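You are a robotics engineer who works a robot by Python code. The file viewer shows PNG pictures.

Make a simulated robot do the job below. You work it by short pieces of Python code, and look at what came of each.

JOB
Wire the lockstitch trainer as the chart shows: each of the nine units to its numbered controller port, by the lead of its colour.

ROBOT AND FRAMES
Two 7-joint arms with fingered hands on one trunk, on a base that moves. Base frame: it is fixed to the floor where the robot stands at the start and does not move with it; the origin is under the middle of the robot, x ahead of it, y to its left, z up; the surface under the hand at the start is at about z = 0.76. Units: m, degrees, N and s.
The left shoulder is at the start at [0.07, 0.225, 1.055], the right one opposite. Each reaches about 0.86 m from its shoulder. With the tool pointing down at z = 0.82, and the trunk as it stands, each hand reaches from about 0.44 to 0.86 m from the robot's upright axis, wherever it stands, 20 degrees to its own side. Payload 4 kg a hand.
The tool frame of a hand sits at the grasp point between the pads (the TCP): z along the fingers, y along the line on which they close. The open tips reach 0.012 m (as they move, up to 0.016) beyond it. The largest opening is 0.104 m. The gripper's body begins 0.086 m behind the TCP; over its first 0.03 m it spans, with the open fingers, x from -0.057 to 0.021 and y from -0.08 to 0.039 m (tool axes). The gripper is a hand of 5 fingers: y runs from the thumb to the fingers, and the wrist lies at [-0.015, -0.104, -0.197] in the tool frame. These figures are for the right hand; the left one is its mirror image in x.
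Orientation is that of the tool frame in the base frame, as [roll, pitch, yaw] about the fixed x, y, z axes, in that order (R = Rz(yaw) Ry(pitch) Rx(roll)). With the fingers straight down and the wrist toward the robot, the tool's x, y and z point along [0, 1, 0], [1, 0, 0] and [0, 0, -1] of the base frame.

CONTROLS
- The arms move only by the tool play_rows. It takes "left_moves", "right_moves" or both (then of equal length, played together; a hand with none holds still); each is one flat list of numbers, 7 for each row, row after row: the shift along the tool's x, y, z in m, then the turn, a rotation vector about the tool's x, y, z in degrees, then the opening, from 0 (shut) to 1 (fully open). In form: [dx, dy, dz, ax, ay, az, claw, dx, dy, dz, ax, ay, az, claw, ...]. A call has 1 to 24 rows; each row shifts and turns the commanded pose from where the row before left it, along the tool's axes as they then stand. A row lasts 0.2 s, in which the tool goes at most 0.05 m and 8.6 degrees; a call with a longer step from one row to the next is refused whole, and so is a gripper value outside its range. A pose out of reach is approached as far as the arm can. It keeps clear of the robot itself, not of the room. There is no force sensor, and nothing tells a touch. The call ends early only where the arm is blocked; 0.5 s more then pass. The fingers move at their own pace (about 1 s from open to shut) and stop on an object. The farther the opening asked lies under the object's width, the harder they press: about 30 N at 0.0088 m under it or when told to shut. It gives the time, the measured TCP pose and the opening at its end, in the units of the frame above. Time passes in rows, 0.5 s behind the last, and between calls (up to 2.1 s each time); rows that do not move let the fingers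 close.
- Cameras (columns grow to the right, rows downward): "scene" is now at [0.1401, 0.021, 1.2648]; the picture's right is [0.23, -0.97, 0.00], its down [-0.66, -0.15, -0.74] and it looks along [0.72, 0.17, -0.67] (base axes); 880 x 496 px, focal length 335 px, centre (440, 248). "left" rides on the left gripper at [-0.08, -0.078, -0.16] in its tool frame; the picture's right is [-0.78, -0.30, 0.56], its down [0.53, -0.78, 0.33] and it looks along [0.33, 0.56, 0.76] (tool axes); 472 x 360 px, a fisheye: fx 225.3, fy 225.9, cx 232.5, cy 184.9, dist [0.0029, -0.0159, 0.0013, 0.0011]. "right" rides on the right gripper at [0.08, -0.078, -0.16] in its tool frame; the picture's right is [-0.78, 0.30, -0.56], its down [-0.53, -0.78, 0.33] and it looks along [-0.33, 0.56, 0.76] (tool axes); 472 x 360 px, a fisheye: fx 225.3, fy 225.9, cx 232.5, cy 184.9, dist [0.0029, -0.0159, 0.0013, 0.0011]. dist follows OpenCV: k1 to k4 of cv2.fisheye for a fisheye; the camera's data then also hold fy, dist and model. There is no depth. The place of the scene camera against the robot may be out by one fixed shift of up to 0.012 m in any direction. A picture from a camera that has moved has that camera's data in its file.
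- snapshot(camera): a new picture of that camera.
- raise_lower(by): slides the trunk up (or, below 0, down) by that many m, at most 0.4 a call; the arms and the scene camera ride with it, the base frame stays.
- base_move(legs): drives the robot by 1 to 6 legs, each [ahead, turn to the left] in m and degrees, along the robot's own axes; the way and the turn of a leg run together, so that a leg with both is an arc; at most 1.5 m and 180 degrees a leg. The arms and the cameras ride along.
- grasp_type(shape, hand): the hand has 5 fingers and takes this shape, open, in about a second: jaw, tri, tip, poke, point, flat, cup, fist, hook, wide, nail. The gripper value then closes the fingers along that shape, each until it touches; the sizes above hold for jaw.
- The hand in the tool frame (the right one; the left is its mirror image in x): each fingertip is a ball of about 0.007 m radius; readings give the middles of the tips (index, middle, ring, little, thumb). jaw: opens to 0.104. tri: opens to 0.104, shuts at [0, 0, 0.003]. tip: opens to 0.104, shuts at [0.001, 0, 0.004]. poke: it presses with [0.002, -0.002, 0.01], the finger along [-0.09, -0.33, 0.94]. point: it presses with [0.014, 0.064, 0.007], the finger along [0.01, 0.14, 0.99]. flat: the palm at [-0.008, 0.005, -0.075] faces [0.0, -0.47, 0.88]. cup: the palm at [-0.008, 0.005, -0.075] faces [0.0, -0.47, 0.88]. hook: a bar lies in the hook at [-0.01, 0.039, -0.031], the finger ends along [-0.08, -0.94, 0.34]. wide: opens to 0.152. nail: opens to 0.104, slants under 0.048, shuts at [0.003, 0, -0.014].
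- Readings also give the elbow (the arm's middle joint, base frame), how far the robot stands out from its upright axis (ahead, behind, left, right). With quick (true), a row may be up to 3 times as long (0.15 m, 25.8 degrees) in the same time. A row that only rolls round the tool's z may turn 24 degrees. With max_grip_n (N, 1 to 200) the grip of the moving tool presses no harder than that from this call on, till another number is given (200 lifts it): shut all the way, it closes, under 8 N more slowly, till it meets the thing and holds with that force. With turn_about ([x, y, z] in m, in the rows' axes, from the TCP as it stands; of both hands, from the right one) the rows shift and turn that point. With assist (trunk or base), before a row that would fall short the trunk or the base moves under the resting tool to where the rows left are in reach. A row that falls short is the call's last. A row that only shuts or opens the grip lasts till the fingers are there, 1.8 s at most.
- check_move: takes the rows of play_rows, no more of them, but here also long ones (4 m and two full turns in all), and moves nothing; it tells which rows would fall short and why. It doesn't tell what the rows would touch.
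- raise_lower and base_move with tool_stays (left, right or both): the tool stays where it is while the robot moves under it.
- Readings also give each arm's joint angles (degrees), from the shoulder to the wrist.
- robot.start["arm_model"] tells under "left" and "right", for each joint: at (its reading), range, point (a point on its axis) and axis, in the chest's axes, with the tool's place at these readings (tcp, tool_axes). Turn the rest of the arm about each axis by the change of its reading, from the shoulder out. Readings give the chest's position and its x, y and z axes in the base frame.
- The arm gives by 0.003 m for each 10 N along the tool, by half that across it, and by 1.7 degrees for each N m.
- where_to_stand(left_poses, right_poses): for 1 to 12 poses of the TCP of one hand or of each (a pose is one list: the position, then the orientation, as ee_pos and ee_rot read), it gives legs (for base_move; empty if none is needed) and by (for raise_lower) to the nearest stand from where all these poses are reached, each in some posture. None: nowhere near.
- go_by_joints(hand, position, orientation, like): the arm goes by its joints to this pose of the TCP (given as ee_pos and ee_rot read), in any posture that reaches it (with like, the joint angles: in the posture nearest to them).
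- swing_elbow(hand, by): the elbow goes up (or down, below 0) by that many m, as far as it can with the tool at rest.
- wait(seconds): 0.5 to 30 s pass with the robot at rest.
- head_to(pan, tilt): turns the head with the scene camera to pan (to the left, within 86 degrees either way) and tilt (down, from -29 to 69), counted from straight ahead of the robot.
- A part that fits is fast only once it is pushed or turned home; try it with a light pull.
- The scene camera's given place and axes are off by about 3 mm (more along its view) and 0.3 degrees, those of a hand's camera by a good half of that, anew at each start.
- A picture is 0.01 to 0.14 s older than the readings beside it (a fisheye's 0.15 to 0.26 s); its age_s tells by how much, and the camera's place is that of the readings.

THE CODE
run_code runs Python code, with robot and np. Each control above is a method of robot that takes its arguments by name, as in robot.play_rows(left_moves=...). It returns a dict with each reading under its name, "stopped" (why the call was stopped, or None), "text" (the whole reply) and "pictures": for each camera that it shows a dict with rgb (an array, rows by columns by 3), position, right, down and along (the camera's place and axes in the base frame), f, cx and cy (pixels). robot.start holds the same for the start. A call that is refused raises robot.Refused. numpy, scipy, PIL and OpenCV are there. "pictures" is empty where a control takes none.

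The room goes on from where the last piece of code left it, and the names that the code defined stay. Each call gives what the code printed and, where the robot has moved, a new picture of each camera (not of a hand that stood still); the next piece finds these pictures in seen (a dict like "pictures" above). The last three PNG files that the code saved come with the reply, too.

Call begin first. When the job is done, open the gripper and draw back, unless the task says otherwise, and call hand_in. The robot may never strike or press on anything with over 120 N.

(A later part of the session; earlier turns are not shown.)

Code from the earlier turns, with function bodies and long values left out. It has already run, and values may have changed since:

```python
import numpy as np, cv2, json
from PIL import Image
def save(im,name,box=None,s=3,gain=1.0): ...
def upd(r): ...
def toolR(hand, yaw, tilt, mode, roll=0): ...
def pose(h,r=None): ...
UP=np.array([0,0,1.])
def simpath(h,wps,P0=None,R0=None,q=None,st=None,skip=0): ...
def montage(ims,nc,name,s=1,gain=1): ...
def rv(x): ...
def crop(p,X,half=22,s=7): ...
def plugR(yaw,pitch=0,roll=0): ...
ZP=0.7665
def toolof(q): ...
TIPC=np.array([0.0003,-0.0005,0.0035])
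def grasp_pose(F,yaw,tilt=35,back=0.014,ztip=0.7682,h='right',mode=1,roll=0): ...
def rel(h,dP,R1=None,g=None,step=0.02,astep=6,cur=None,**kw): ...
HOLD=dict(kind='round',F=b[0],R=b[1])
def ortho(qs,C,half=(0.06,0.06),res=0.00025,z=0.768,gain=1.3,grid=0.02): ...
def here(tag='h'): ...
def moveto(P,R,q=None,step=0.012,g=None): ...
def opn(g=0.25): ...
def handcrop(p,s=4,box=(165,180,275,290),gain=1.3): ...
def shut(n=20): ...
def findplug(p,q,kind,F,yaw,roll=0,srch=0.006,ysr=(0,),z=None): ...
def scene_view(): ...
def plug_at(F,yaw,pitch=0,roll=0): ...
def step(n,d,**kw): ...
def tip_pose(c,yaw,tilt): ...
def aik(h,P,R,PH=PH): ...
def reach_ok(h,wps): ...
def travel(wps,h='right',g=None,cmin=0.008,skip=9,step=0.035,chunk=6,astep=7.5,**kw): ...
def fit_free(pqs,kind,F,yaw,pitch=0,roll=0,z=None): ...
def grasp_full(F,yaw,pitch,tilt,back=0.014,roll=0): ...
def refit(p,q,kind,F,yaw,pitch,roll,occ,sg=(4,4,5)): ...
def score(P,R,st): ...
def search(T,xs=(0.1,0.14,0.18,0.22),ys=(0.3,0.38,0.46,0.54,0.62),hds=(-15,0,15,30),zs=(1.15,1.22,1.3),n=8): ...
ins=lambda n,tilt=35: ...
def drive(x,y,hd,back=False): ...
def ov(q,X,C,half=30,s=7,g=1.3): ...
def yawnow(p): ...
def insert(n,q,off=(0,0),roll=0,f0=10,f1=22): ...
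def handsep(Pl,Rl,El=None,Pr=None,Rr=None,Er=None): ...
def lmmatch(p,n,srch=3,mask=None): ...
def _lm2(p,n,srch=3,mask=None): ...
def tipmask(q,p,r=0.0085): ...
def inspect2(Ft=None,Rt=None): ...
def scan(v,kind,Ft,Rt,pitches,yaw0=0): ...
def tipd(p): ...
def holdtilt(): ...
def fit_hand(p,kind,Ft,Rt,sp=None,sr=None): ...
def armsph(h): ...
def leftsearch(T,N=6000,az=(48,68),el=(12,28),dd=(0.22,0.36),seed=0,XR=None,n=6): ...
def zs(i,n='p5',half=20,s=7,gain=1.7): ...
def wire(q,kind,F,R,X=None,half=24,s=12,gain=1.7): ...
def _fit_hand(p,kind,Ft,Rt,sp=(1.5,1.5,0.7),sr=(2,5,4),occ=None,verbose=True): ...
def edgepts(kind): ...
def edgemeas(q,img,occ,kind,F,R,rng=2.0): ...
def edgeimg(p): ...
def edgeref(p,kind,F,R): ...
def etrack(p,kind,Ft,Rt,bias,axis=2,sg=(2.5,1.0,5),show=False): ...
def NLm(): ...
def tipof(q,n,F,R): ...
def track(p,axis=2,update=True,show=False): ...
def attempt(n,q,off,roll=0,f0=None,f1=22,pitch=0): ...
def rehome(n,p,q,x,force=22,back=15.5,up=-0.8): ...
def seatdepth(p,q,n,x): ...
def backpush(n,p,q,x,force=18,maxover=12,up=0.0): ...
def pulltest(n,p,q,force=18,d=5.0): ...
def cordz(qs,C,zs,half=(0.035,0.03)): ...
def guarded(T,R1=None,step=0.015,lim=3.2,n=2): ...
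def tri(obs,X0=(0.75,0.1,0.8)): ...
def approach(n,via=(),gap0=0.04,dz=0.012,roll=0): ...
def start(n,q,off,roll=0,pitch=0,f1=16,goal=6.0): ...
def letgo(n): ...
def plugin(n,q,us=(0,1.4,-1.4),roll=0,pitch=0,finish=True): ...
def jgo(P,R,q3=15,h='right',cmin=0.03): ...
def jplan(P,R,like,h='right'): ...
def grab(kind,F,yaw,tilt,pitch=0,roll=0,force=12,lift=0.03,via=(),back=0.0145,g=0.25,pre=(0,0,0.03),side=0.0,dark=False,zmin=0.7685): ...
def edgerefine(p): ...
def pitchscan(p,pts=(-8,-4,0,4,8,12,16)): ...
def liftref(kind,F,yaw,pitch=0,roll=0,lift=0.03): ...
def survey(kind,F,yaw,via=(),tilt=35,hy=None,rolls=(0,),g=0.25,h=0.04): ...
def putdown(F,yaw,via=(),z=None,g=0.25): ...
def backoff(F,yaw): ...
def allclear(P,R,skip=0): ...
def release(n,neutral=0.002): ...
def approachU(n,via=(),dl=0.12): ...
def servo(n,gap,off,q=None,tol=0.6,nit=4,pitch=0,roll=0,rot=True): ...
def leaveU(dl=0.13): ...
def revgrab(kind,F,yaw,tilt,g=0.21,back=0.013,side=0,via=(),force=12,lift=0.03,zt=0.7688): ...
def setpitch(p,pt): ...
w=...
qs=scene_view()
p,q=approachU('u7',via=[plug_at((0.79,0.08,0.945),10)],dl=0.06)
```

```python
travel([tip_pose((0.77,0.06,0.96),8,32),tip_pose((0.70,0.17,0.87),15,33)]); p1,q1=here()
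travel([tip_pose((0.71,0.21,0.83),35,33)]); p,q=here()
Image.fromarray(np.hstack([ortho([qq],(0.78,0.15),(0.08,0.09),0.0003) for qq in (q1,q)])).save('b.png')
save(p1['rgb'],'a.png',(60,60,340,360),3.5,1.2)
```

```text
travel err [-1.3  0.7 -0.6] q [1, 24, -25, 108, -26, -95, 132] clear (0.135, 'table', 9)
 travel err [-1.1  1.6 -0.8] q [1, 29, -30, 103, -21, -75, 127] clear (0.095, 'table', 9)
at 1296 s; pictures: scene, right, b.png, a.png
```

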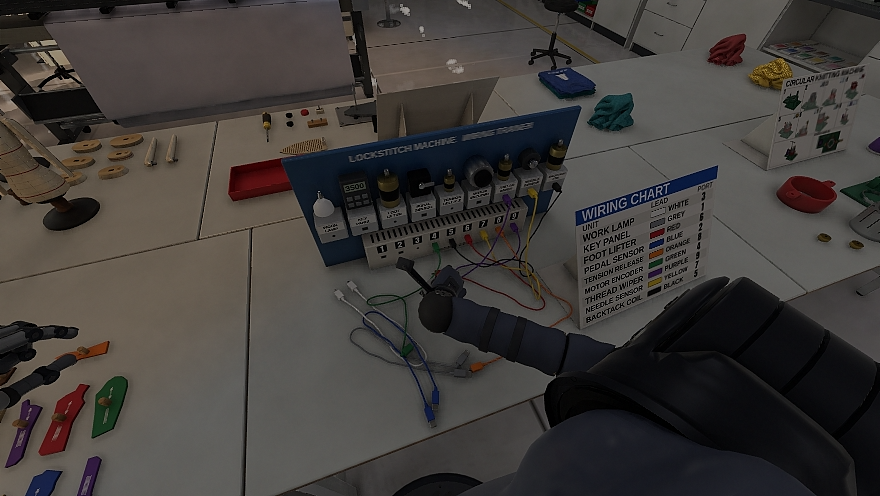

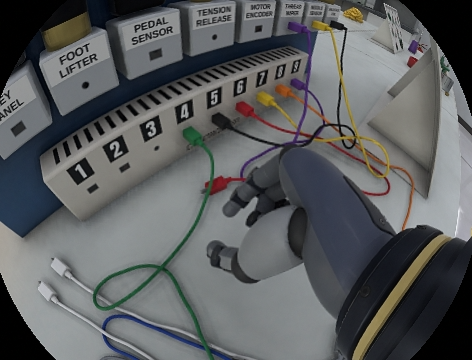

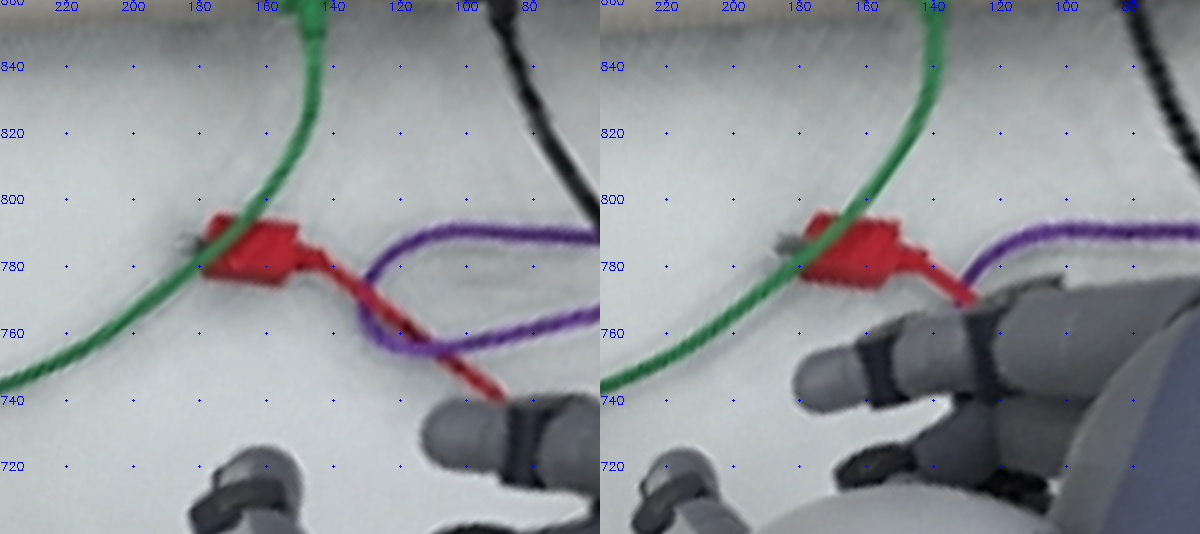

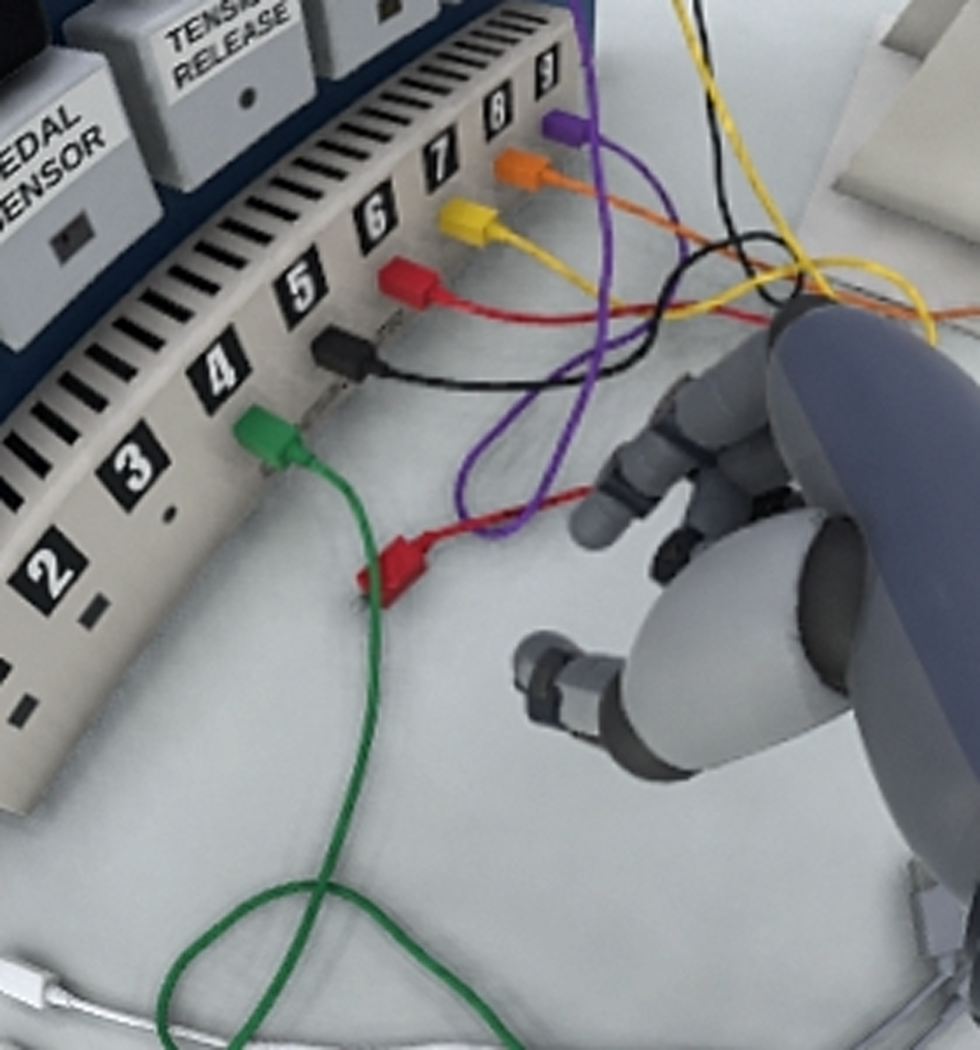

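```python
F,yaw,im=findplug(p1,q1,'round',(0.785,0.177),87,srch=0.003); c=F-plugR(yaw)[:,0]*0.016; c[2]=0.769
P,R=tip_pose(c,45,20); print(allclear(P,R))
travel([(P+np.array([-0.03,-0.0,0.06]),R),(P+np.array([-0.004,-0.008,0.04]),R),(P+np.array([0,-0.004,0.018]),R)],g=0.25,step=0.02); p,q=here(); i0=handcrop(p,3,(150,140,330,320))
moveto(P,R,q,0.007); p,q=here(); i1=handcrop(p,3,(150,140,330,320)); print(np.round((toolof(q)[0]-P)*1000,1))
montage([i0,i1],2,'a.png')
```

```text
plug [786.6 177.3  84.4] sd [0.16 0.15 0.49] rms 3.09
{'table': (0.001, 0), 'ctl': (0.046, 2)}
 travel err [3.  0.6 0.3] q [13, 34, -30, 82, -3, -63, 106] clear (0.069, 'table', 9)
[-0.3  0.9  0.7]
at 1300 s; pictures: scene, right, a.png
```

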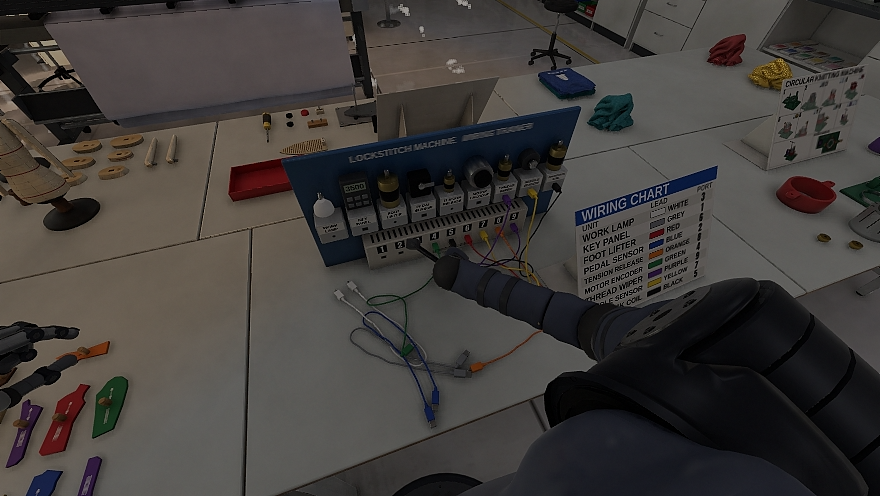

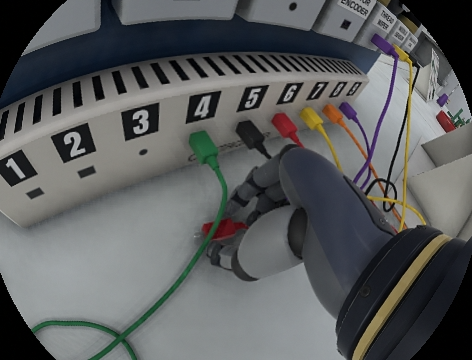

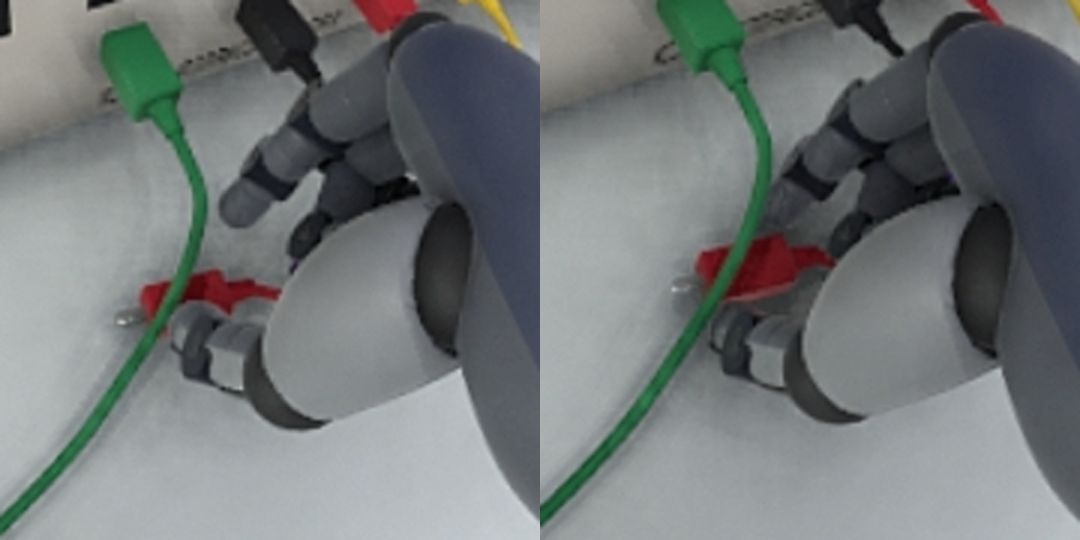

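```python
moveto(*tip_pose(c+plugR(yaw)[:,0]*0.002,56,20),q,0.005); shut(10); p,q=here(); i0=handcrop(p,3,(150,140,330,320))
travel([tip_pose((0.76,0.155,0.773),60,20),tip_pose((0.72,0.16,0.785),70,20)],step=0.012); p,q=here(); i1=handcrop(p,3,(150,140,330,320))
montage([i0,i1],2,'a.png')
```

```text
shut w 0.0113 tips [0.0006 0.0089 0.0038] [ 0.0019 -0.0157  0.0031]
 travel err [-1.6  1.4 -1.2] q [3, 48, -35, 95, 2, -46, 98] clear (0.063, 'table', 9)
at 1306 s; pictures: scene, right, a.png
```

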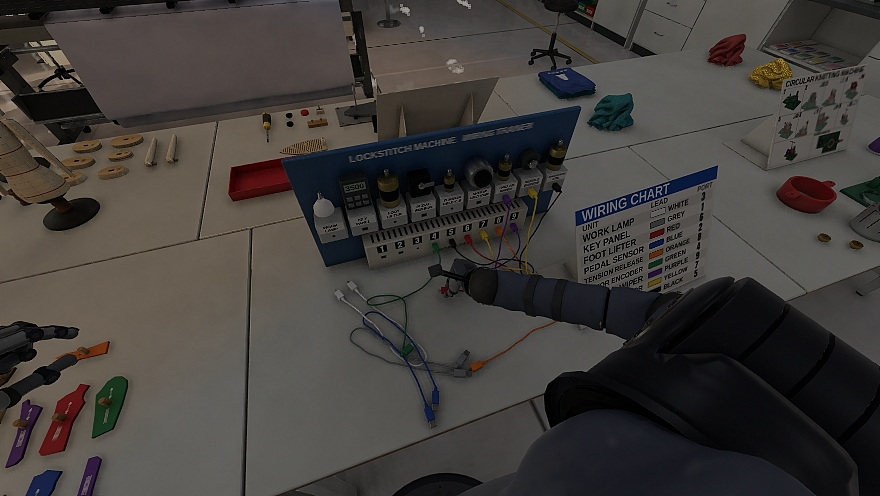

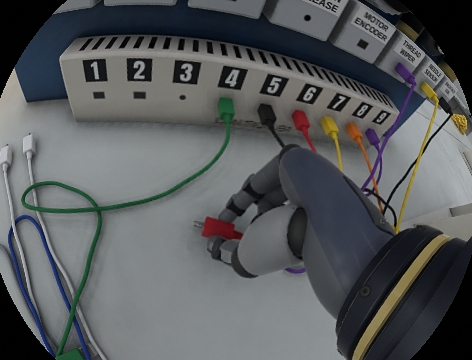

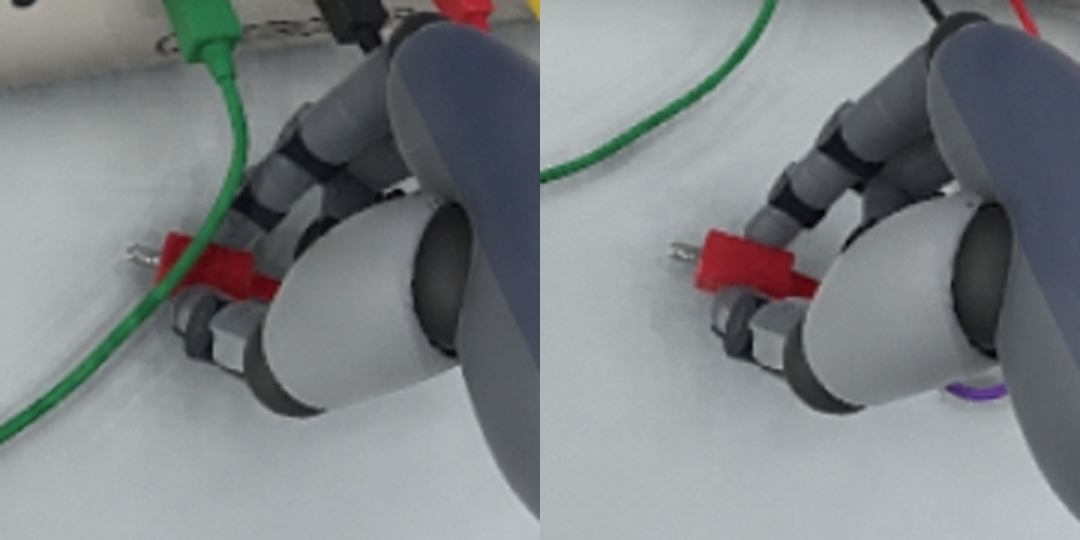

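```python
travel([tip_pose((0.615,0.175,0.79),90,20),tip_pose((0.61,0.175,0.777),90,20)],step=0.015); p,q=here()
moveto(*tip_pose((0.61,0.175,0.769),90,20),q,0.005); opn(0.25); upd(robot.wait(seconds=0.5)); rel('right',UP*0.04,step=0.012)
travel([tip_pose((0.60,0.20,0.86),50,28),tip_pose((0.57,0.26,0.85),10,33)]); p1,q1=here()
qs=scene_view(); save(qs['rgb'],'a.png',(330,170,620,390),4,1.6)
Image.fromarray(ortho([q1],(0.60,0.27),(0.07,0.09),0.0002)).save('b.png')
```

```text
travel err [-1.5 -0.5 -0.9] q [-10, 56, -38, 106, -5, -34, 96] clear (0.058, 'table', 9)
 travel err [0.2 0.5 0.5] q [-9, 6, -34, 109, -50, -102, 137] clear (0.116, 'table', 9)
 loc sc n 27 shift [-1.1 -0.5 -0. ] [0.03 0.01 0.05] sd [1.07 1.3  0.92] res 0.04
at 1317 s; pictures: scene, right, a.png, b.png
```

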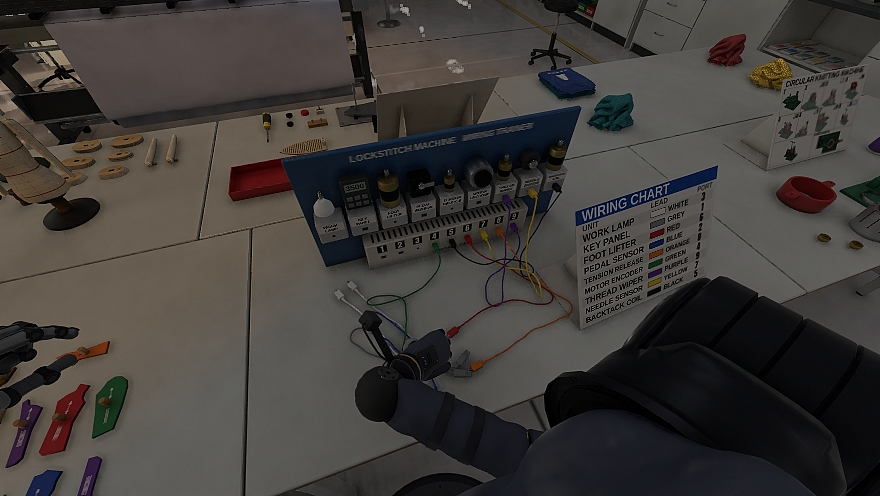

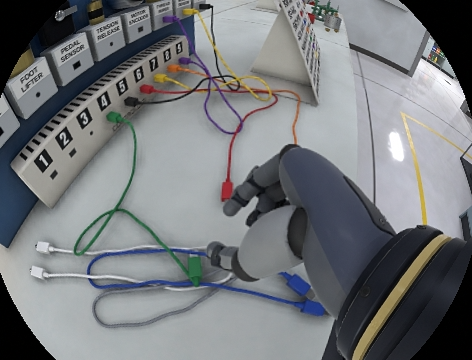

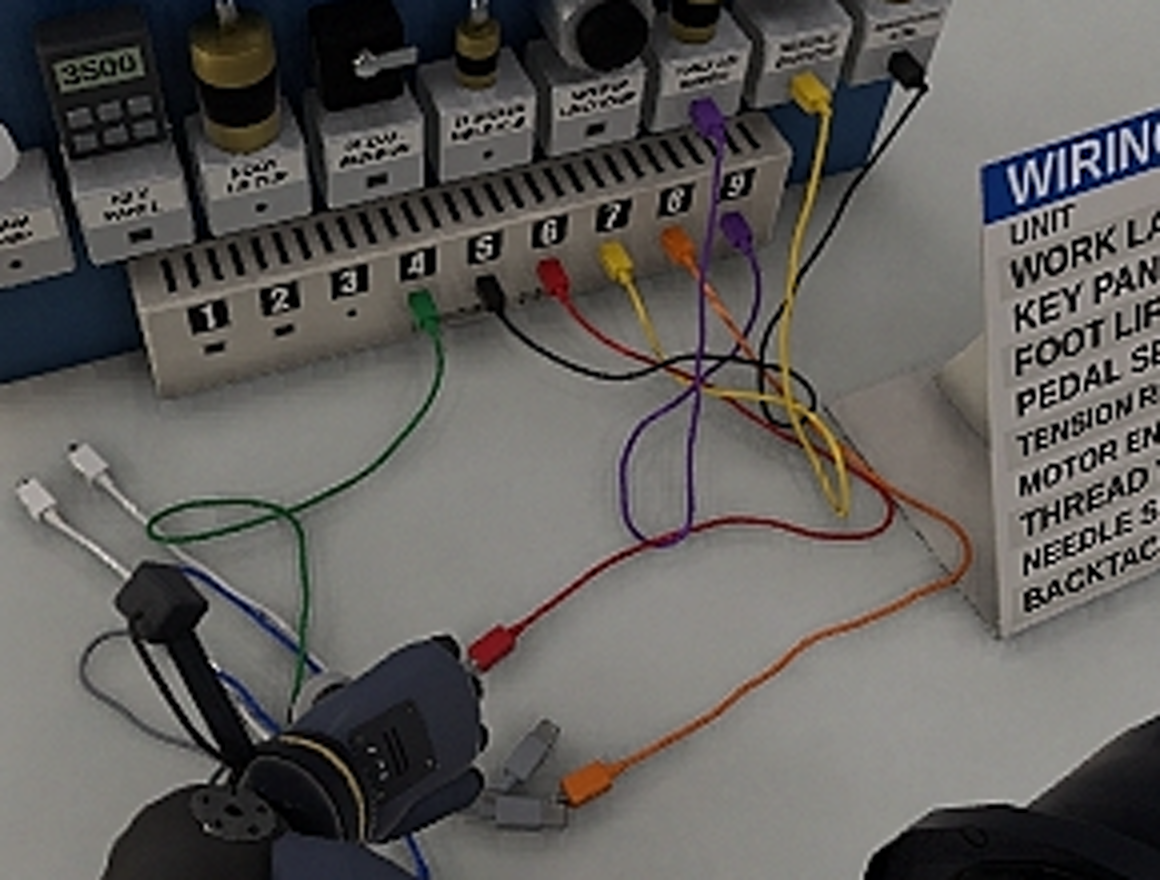

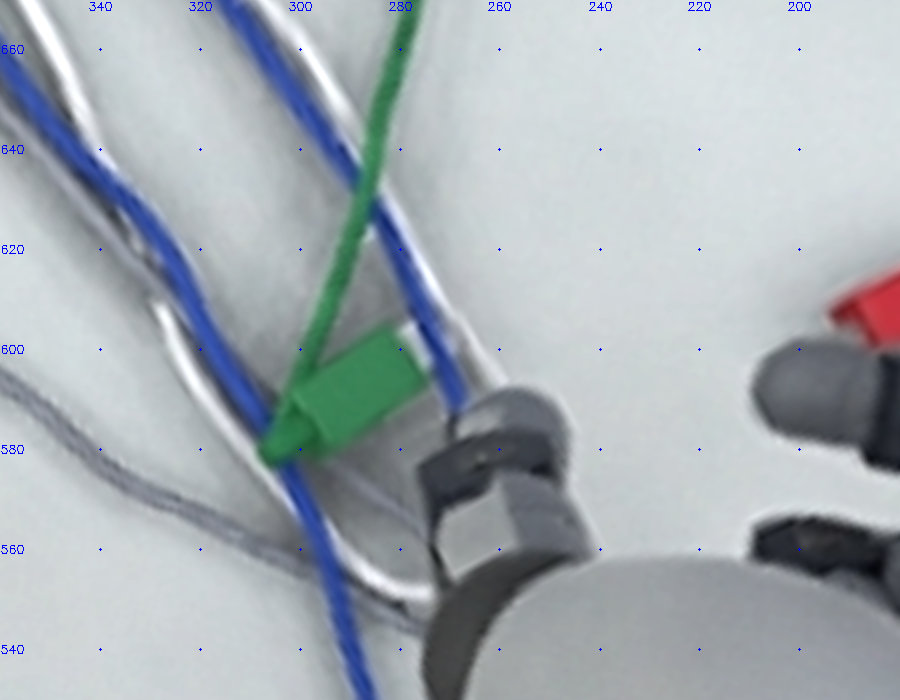

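```python
for y_ in (-15,-25,-35,-45):
    for t in (25,35): print(y_,t,reach_ok('right',[tip_pose((0.585,0.28,0.82),y_,t),tip_pose((0.592,0.288,0.772),y_,t)])[0],end='; ')
travel([tip_pose((0.54,0.29,0.815),5,35)]); p,q=here()
ims=[]
for rl in (0,90):
    x,im2=fit_free([(p1,q1),(p,q)],'rect',(0.598,0.277),-60,8,rl); ims+=im2
montage(ims,4,'a.png'); Image.fromarray(np.clip(crop(q,np.array([0.592,0.288,0.77]),40,10)*1.3,0,255).astype(np.uint8)).save('b.png')
```

```text
-15 25 True; -15 35 True; -25 25 False; -25 35 False; -35 25 False; -35 35 False; -45 25 False; -45 35 False;  travel err [-1.   1.4  0.2] q [-10, -1, -36, 99, -55, -102, 148] clear (0.078, 'table', 9)
 free fit [596.6 278.8 768.  -57.8  10.2  -7.3] sd [0.2 0.2 0.4 0.2 0.6 0.8] rms 2.63
 free fit [597.8 278.9 765.3 -59.4  12.5  81.1] sd [0.1 0.1 0.4 0.4 0.6 0.9] rms 2.72
at 1318 s; pictures: scene, right, a.png, b.png
```

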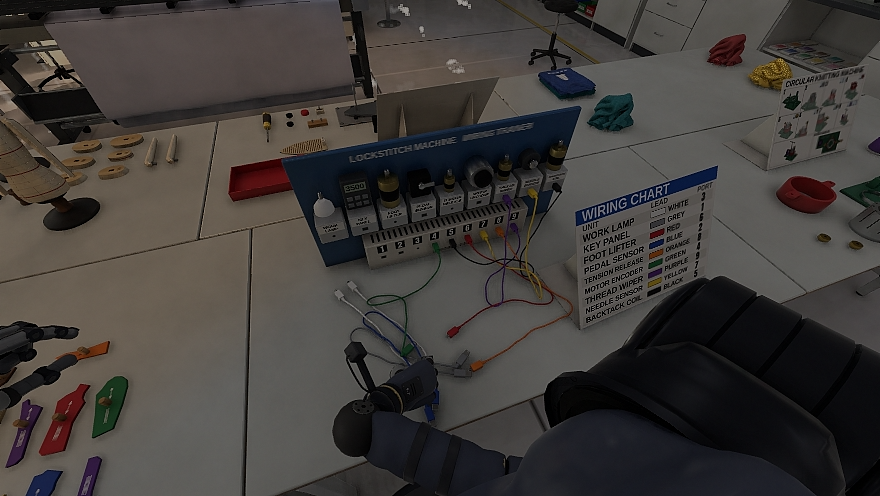

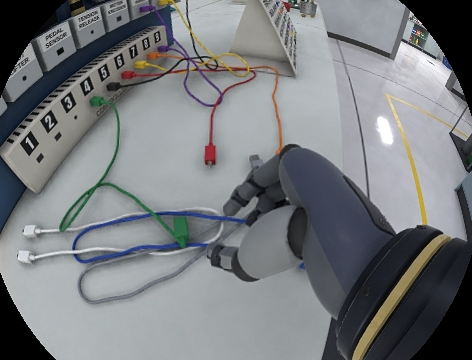

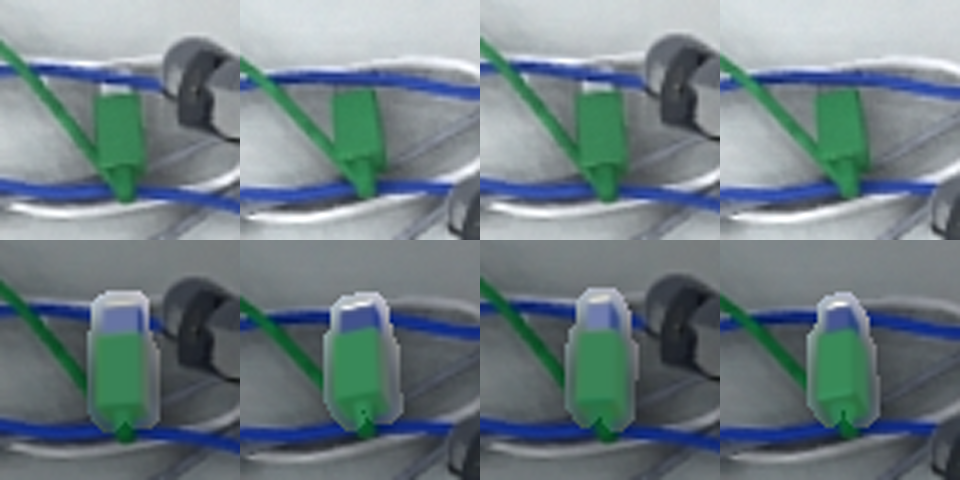

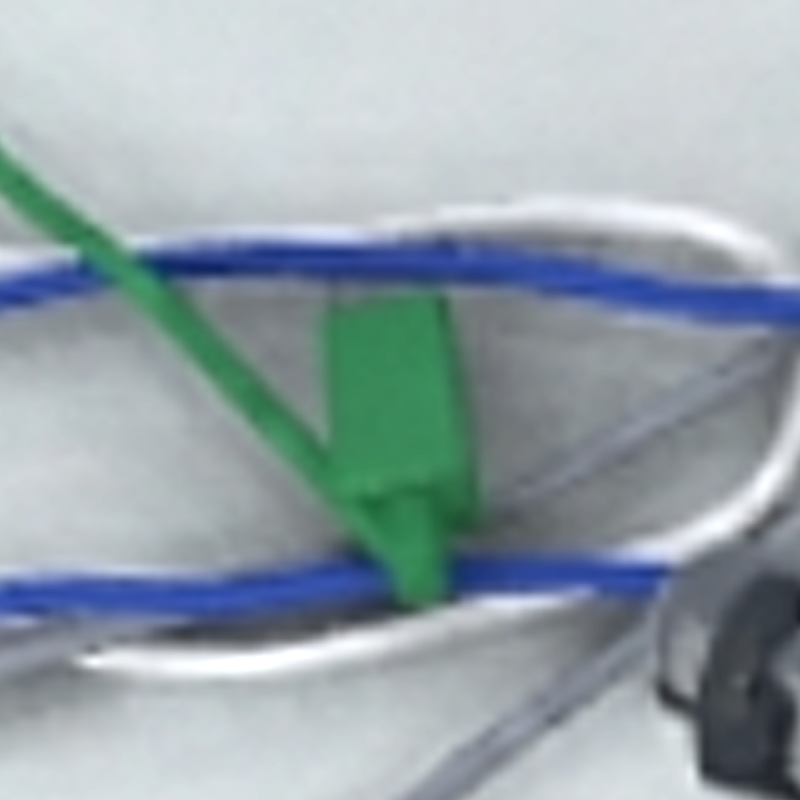

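```python
T=[grasp_pose((0.597,0.279,ZP),-58,25),ins('u6',31),ins('u5',31),grasp_pose((0.503,0.155,ZP),88,33),grasp_pose((0.61,0.19,ZP),90,33),ins('p1',38),ins('u1',33),ins('p3',35)]
search(T,xs=(0.06,0.09,0.12),ys=(0.38,0.44,0.50,0.56),hds=(15,25,35,45),zs=(1.3,))
```

```text
(0.06, 0.5, 45, 1.3) [28. 28. 32. 30. 37. 38. 28. 40.]
(0.06, 0.56, 45, 1.3) [31. 27. 27. 25. 30. 38. 29. 38.]
(0.06, 0.44, 45, 1.3) [24. 33. 39. 29. 37. 38. 25. 39.]
(0.06, 0.56, 35, 1.3) [23. 27. 42. 37. 36. 42. 30. 34.]
(0.09, 0.44, 45, 1.3) [25. 25. 33. 30. 36. 36. 23. 39.]
(0.09, 0.38, 45, 1.3) [20. 32. 32. 22. 28. 35. 22. 41.]
(0.12, 0.38, 45, 1.3) [22. 27. 29. 20. 24. 34. 20. 39.]
(0.06, 0.38, 45, 1.3) [19. 38. 34. 25. 32. 35. 24. 42.]
at 1318 s; pictures: none, as the robot has not moved
```

```python
travel([tip_pose((0.66,0.20,0.97),15,33)],step=0.04)
drive(0.07,0.50,42)
upd(robot.head_to(pan=-50,tilt=50)); qs=scene_view(); print(pose('right')[0])
```

```text
travel err [ 1.  -0.7 -1.5] q [1, 13, -19, 125, -37, -108, 112] clear (0.186, 'table', 20)
 at [0.0736, 0.5027, 41.9] [ 0.073  0.502 41.98   1.31 ]
 loc sc n 27 shift [-0.2 -0.2 -0.1] [ 0.01 -0.    0.01] sd [1.34 1.19 1.22] res 0.04
[0.5972 0.5921 0.9708]
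at 1329 s; pictures: scene, right, left
```

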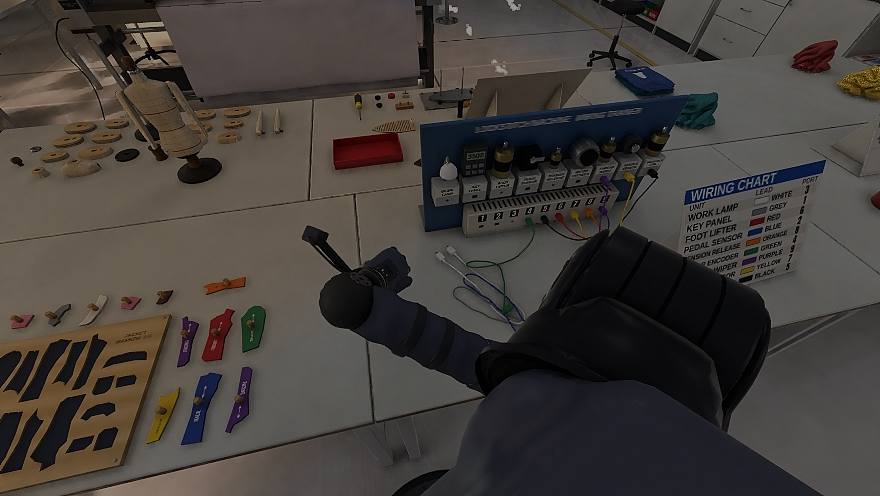

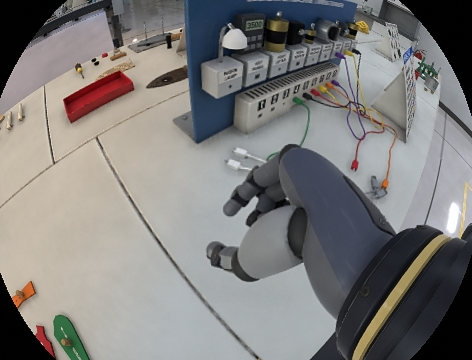

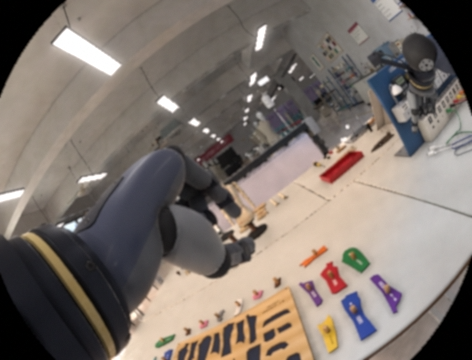

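```python
Fg=np.array([0.5966,0.2788,0.768]); yaw=-58; Rp=plugR(yaw); c=Fg+Rp@[-0.009,-0.0015,0]; c[2]=0.7702
P,R=tip_pose(c,yaw,18)
w=[tip_pose((0.60,0.40,0.90),10,28),tip_pose((0.59,0.30,0.85),-35,22),(P+UP*0.04-Rp[:,0]*0.02,R)]; print(reach_ok('right',w+[(P,R)]),simpath('right',w+[(P,R)],skip=9))
travel(w,g=0.2); p,q=here(); i0=handcrop(p,4,(160,170,290,300))
x,im2=fit_free([(p,q)],'rect',Fg,yaw,10,-7,z=0.768)
travel([(P+UP*0.02,R)]); p,q=here(); cur=toolof(q); rel('right',np.r_[(P-cur[0])[:2],0],R,cur=cur); p,q=here()
moveto(P,R,q,0.006); p,q=here(); print(np.round((toolof(q)[0]-P)*1000,1)); montage([i0,handcrop(p,4,(160,170,290,300))],2,'a.png')
```

```text
(True, 'every row is in reach\nright ') {'ok': np.True_, 'margin': 7, 'jump': 7, 'clear': (0.054, 'table', 9), 'q': array([  18.,   -8.,   60.,   83.,  -58., -100.,  137.])}
 travel err [0.6 0.4 1.7] q [9, -4, 44, 92, -46, -115, 141] clear (0.096, 'table', 9)
 free fit [600.7 282.6 775.6 -61.1  29.2   6.8] sd [0.2 0.2 0.7 0.5 0.8 0.5] rms 2.7
 travel err [0.1 0.2 0.4] q [9, -1, 46, 86, -43, -112, 143] clear (0.075, 'table', 9)
[-1.2  0.4  1.5]
at 1338 s; pictures: scene, right, a.png
```

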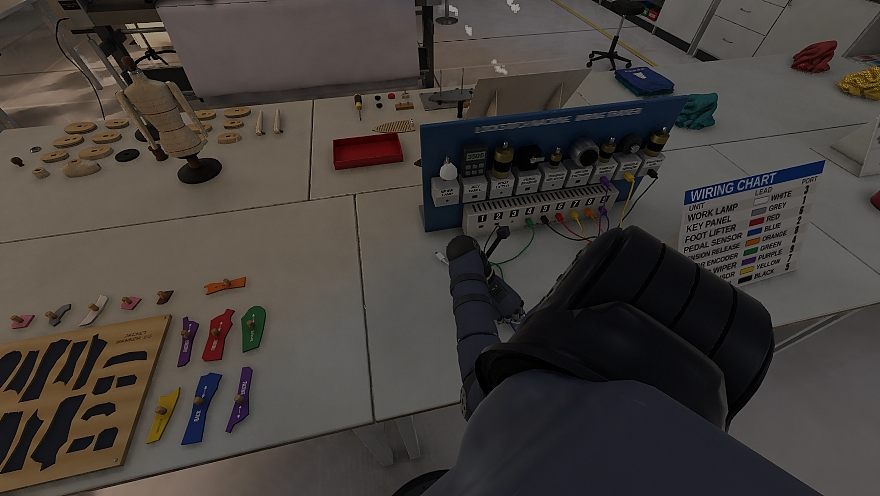

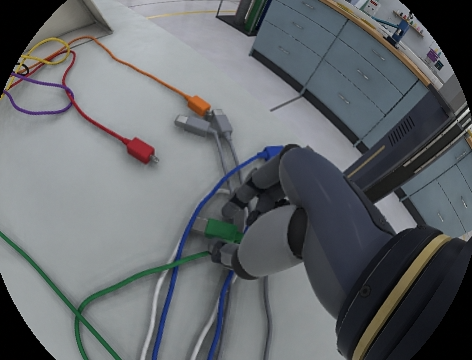

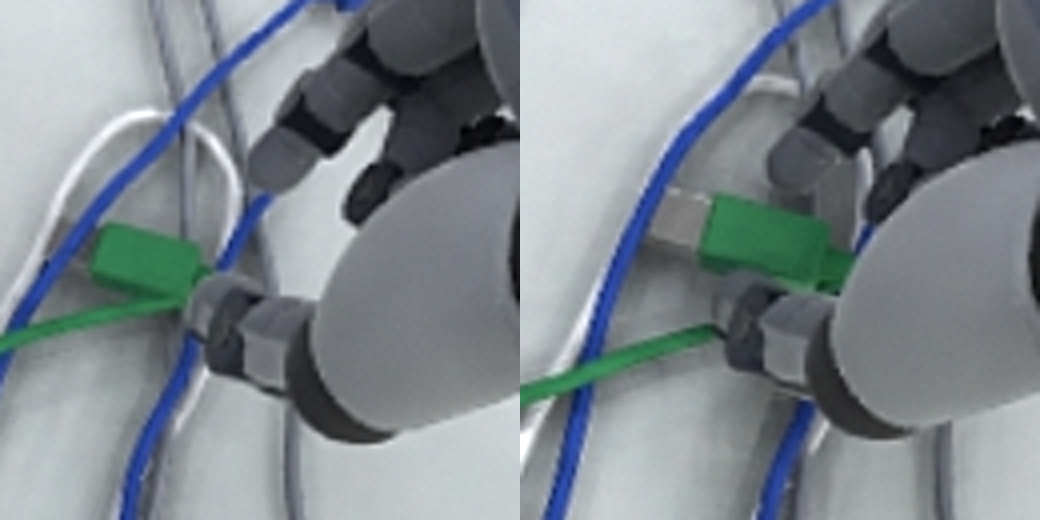

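```python
shut(12); p,q=here(); i0=handcrop(p,4,(160,170,290,300))
rel('right',-Rp[:,0]*0.008+UP*0.003,step=0.004); rel('right',UP*0.05,step=0.01); p,q=here('lift')
montage([i0,handcrop(p,4,(160,170,290,300))],2,'a.png')
```

```text
shut w 0.005 tips [0.0004 0.0113 0.0061] [ 0.001  -0.0128  0.0032]
at 1344 s; pictures: scene, right, a.png
```

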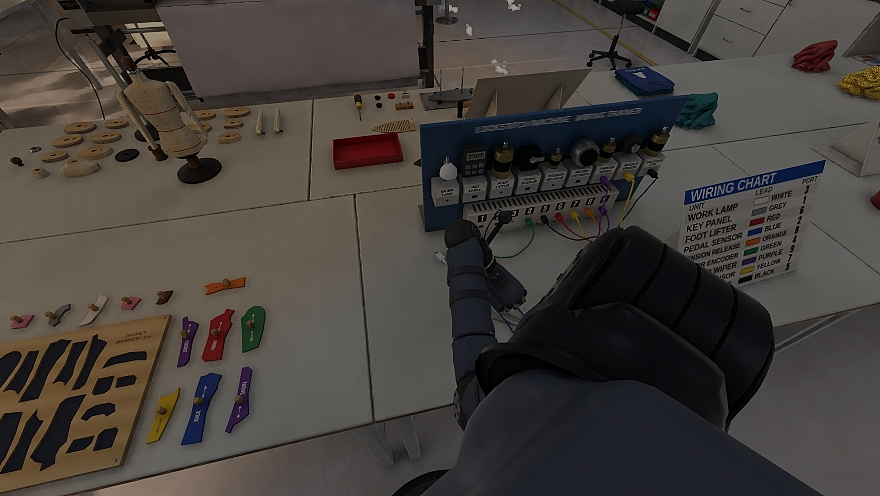

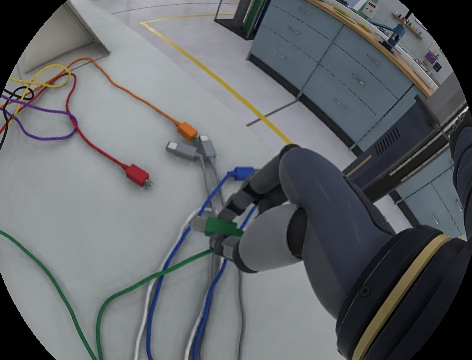

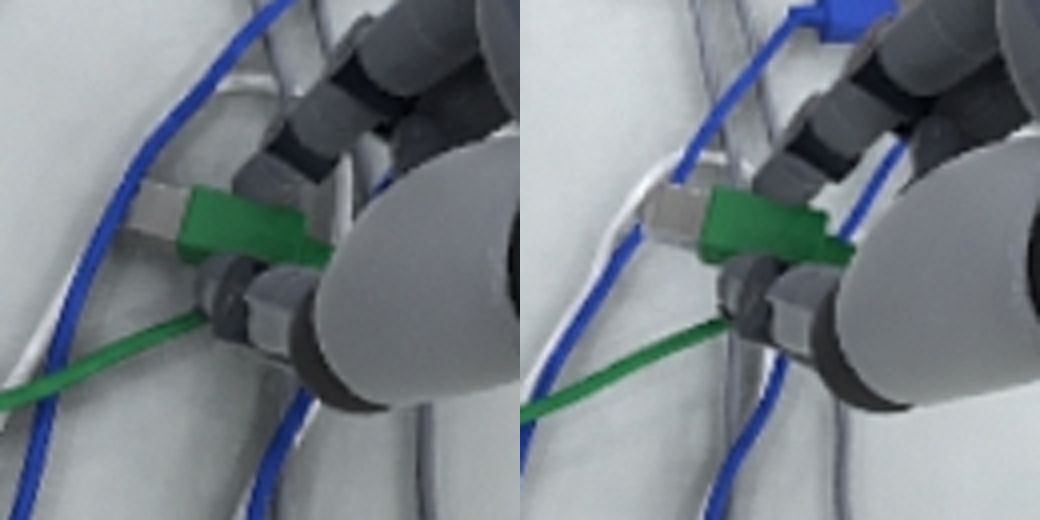

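```python
R0=toolR('right',0,26,1).T; F0=TIPC+R0@np.array([0.0135,0,-0.001]); HOLD['dark']=False
c=_fit_hand(p,'rect',F0,R0,(2,1.5,0.5),(4,8,1.5)); HOLD.update(kind='rect',F=c[0],R=c[1]); print(holdtilt()); Image.fromarray(c[2]).save('c.png')
pq=putdown((0.715,0.17),-40,via=[plug_at((0.66,0.23,0.85),-48)])
```

```text
in hand d [ 1.9  0.6 -0.1  0.   4.9  3.9] sd [0.1 0.2 0.4 1.8 1.2 0.5] rms 2.59
30.915983421178545
 travel err [ 0.4 -1.3 -0.1] q [10, 13, 46, 66, -44, -88, 143] clear (0.044, 'table', 9)
at 1354 s; pictures: scene, right, c.png, b.png
```

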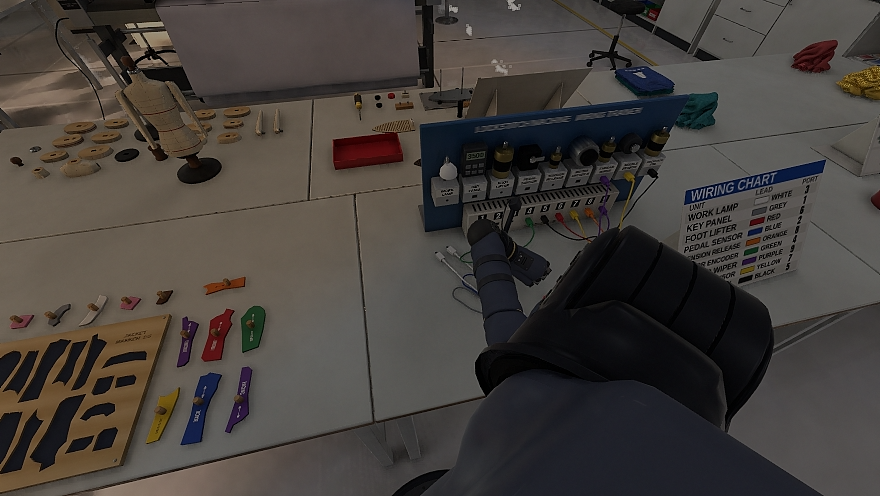

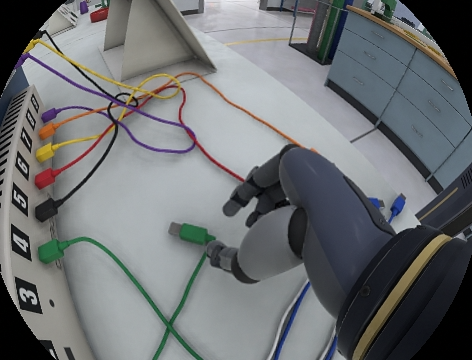

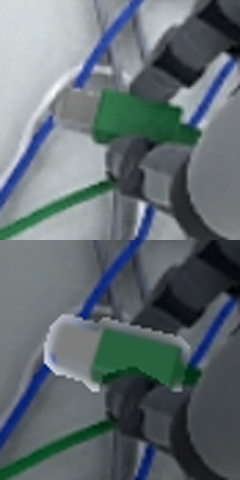

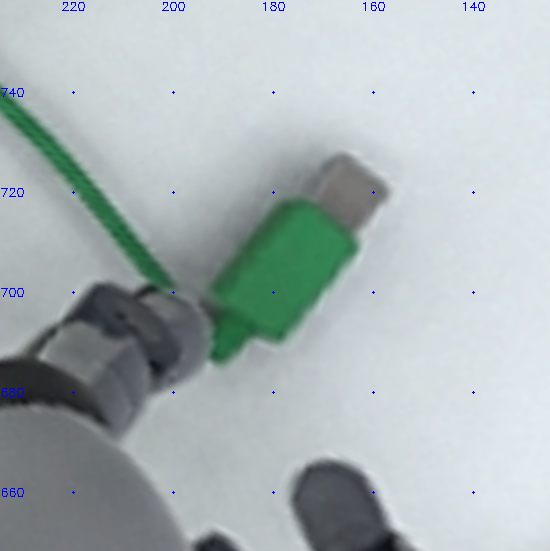

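```python
p,q=pq[1]; F,yaw,im=findplug(p,q,'rect',(0.714,0.1705),-40,srch=0.003); x,ims=fit_free(pq,'rect',F,yaw)
r_=grab('rect',F,yaw,34,pre=(0,0,0.028),g=0.24)
```

```text
plug [714.7 169.7 -39.2] sd [0.11 0.12 0.32] rms 0.98
 free fit [714.4 170.2 767.4 -40.6   3.2  -3.8] sd [0.1 0.3 0.6 0.5 1.1 1.3] rms 1.03
 travel err [ 0.3  1.6 -0. ] q [6, 12, 44, 72, -45, -86, 142] clear (0.049, 'table', 9)
 refit [714.4 170.1 -38.7] rms 1.35
 off [-0.2 -1.2  0.6]
 shut w 0.0152 tips [0.0013 0.0127 0.0033] [ 0.0008 -0.0124  0.0032]
 refit [713.6 168.7 -39. ] rms 1.68
 tips rel. plug [[-13.7, -12.7, 3.4], [-14.2, 12.9, 4.0]]
 in hand d [ 0.3 -0.2 -0.   0.4  0.2  2.3] sd [0.1 0.1 0.1 0.5 0.3 0.3] rms 2.13
 edge refine [-0.4  0.2 -1. ] 0.29
 bias [-0.7 -0.2 -0.7 -0.6 -0.1]
 hold F [10.7 -0.4 13.7] tilt 34.0
at 1361 s; pictures: scene, right, b.png, a.png
```

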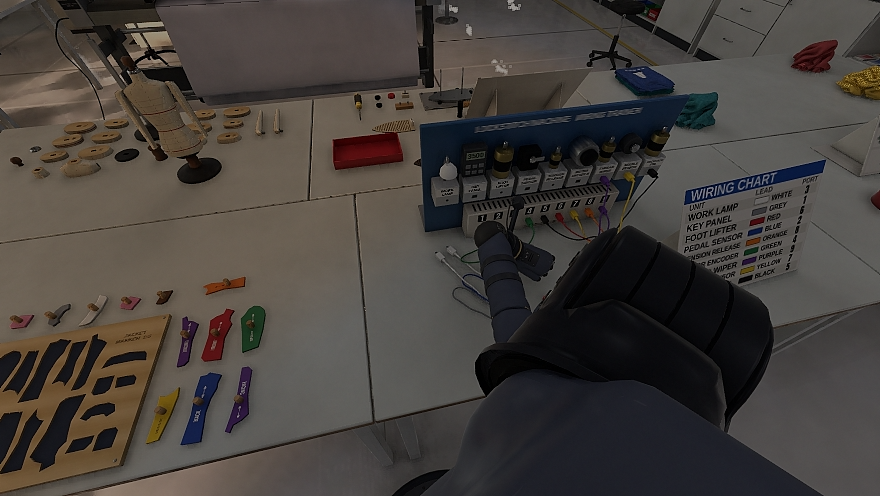

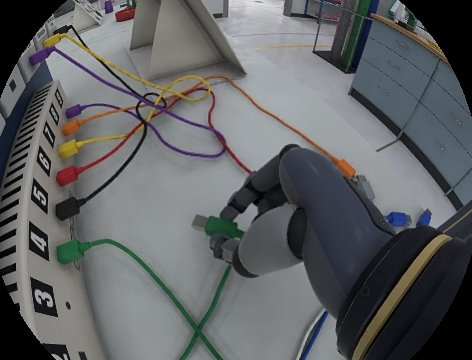

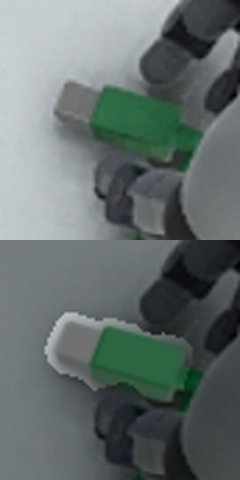

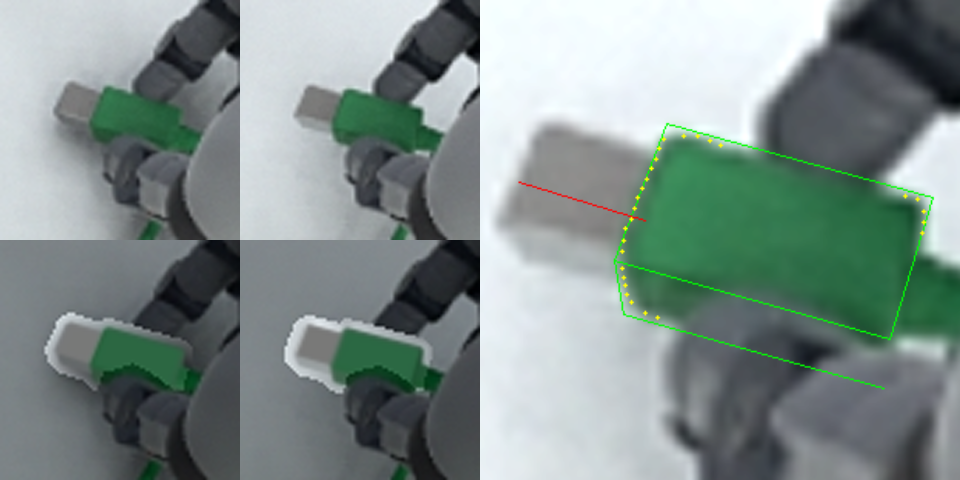

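```python
travel([plug_at((0.70,0.14,0.86),-15),plug_at((0.70,0.05,0.93),3)],step=0.025)
p,q=approachU('u6',via=[plug_at((0.78,0.05,0.95),5)],dl=0.01)
qs=scene_view(); save(qs['rgb'],'b.png',(400,130,670,340),4,1.6)
```

```text
travel err [ 0.  -1.6 -0.2] q [-31, 20, 60, 104, 0, -68, 100] clear (0.119, 'chart', 10)
{'ok': np.True_, 'margin': 37, 'jump': 5, 'clear': (0.066, 'units', 13), 'q': array([-16.,  41.,  49.,  73.,   1., -61., 102.])}
 travel err [ 0.8  2.2 -1. ] q [-17, 39, 53, 82, 2, -68, 98] clear (0.078, 'units', 10)
 travel err [-0.7 -0.6  0.2] q [-14, 40, 50, 73, 0, -61, 100] clear (0.067, 'units', 13)
{'slip': [0.7, -0.0], 'pitchup': np.float64(-0.0), 'yaw': np.float64(-4.8), 'rms': 0.17, 'n': 27, 'skew': 1.6}
 tip in/left/up [-13.6  -3.    0.2] yaw/pitch/roll [-5.1 -0.2  0.2]
-8: yaw -7.7 rms 0.55 | -4: yaw -6.2 rms 0.32 | 0: yaw -4.9 rms 0.17 | 4: yaw -3.3 rms 0.17 | 8: yaw -2.0 rms 0.60 | 12: yaw -1.1 rms 0.71 | 16: yaw -3.8 rms 0.77
 loc sc n 22 shift [-0.3 -0.6 -0.1] [ 0.03 -0.    0.03] sd [1.42 1.26 1.24] res 0.03
at 1369 s; pictures: scene, right, a.png, b.png
```

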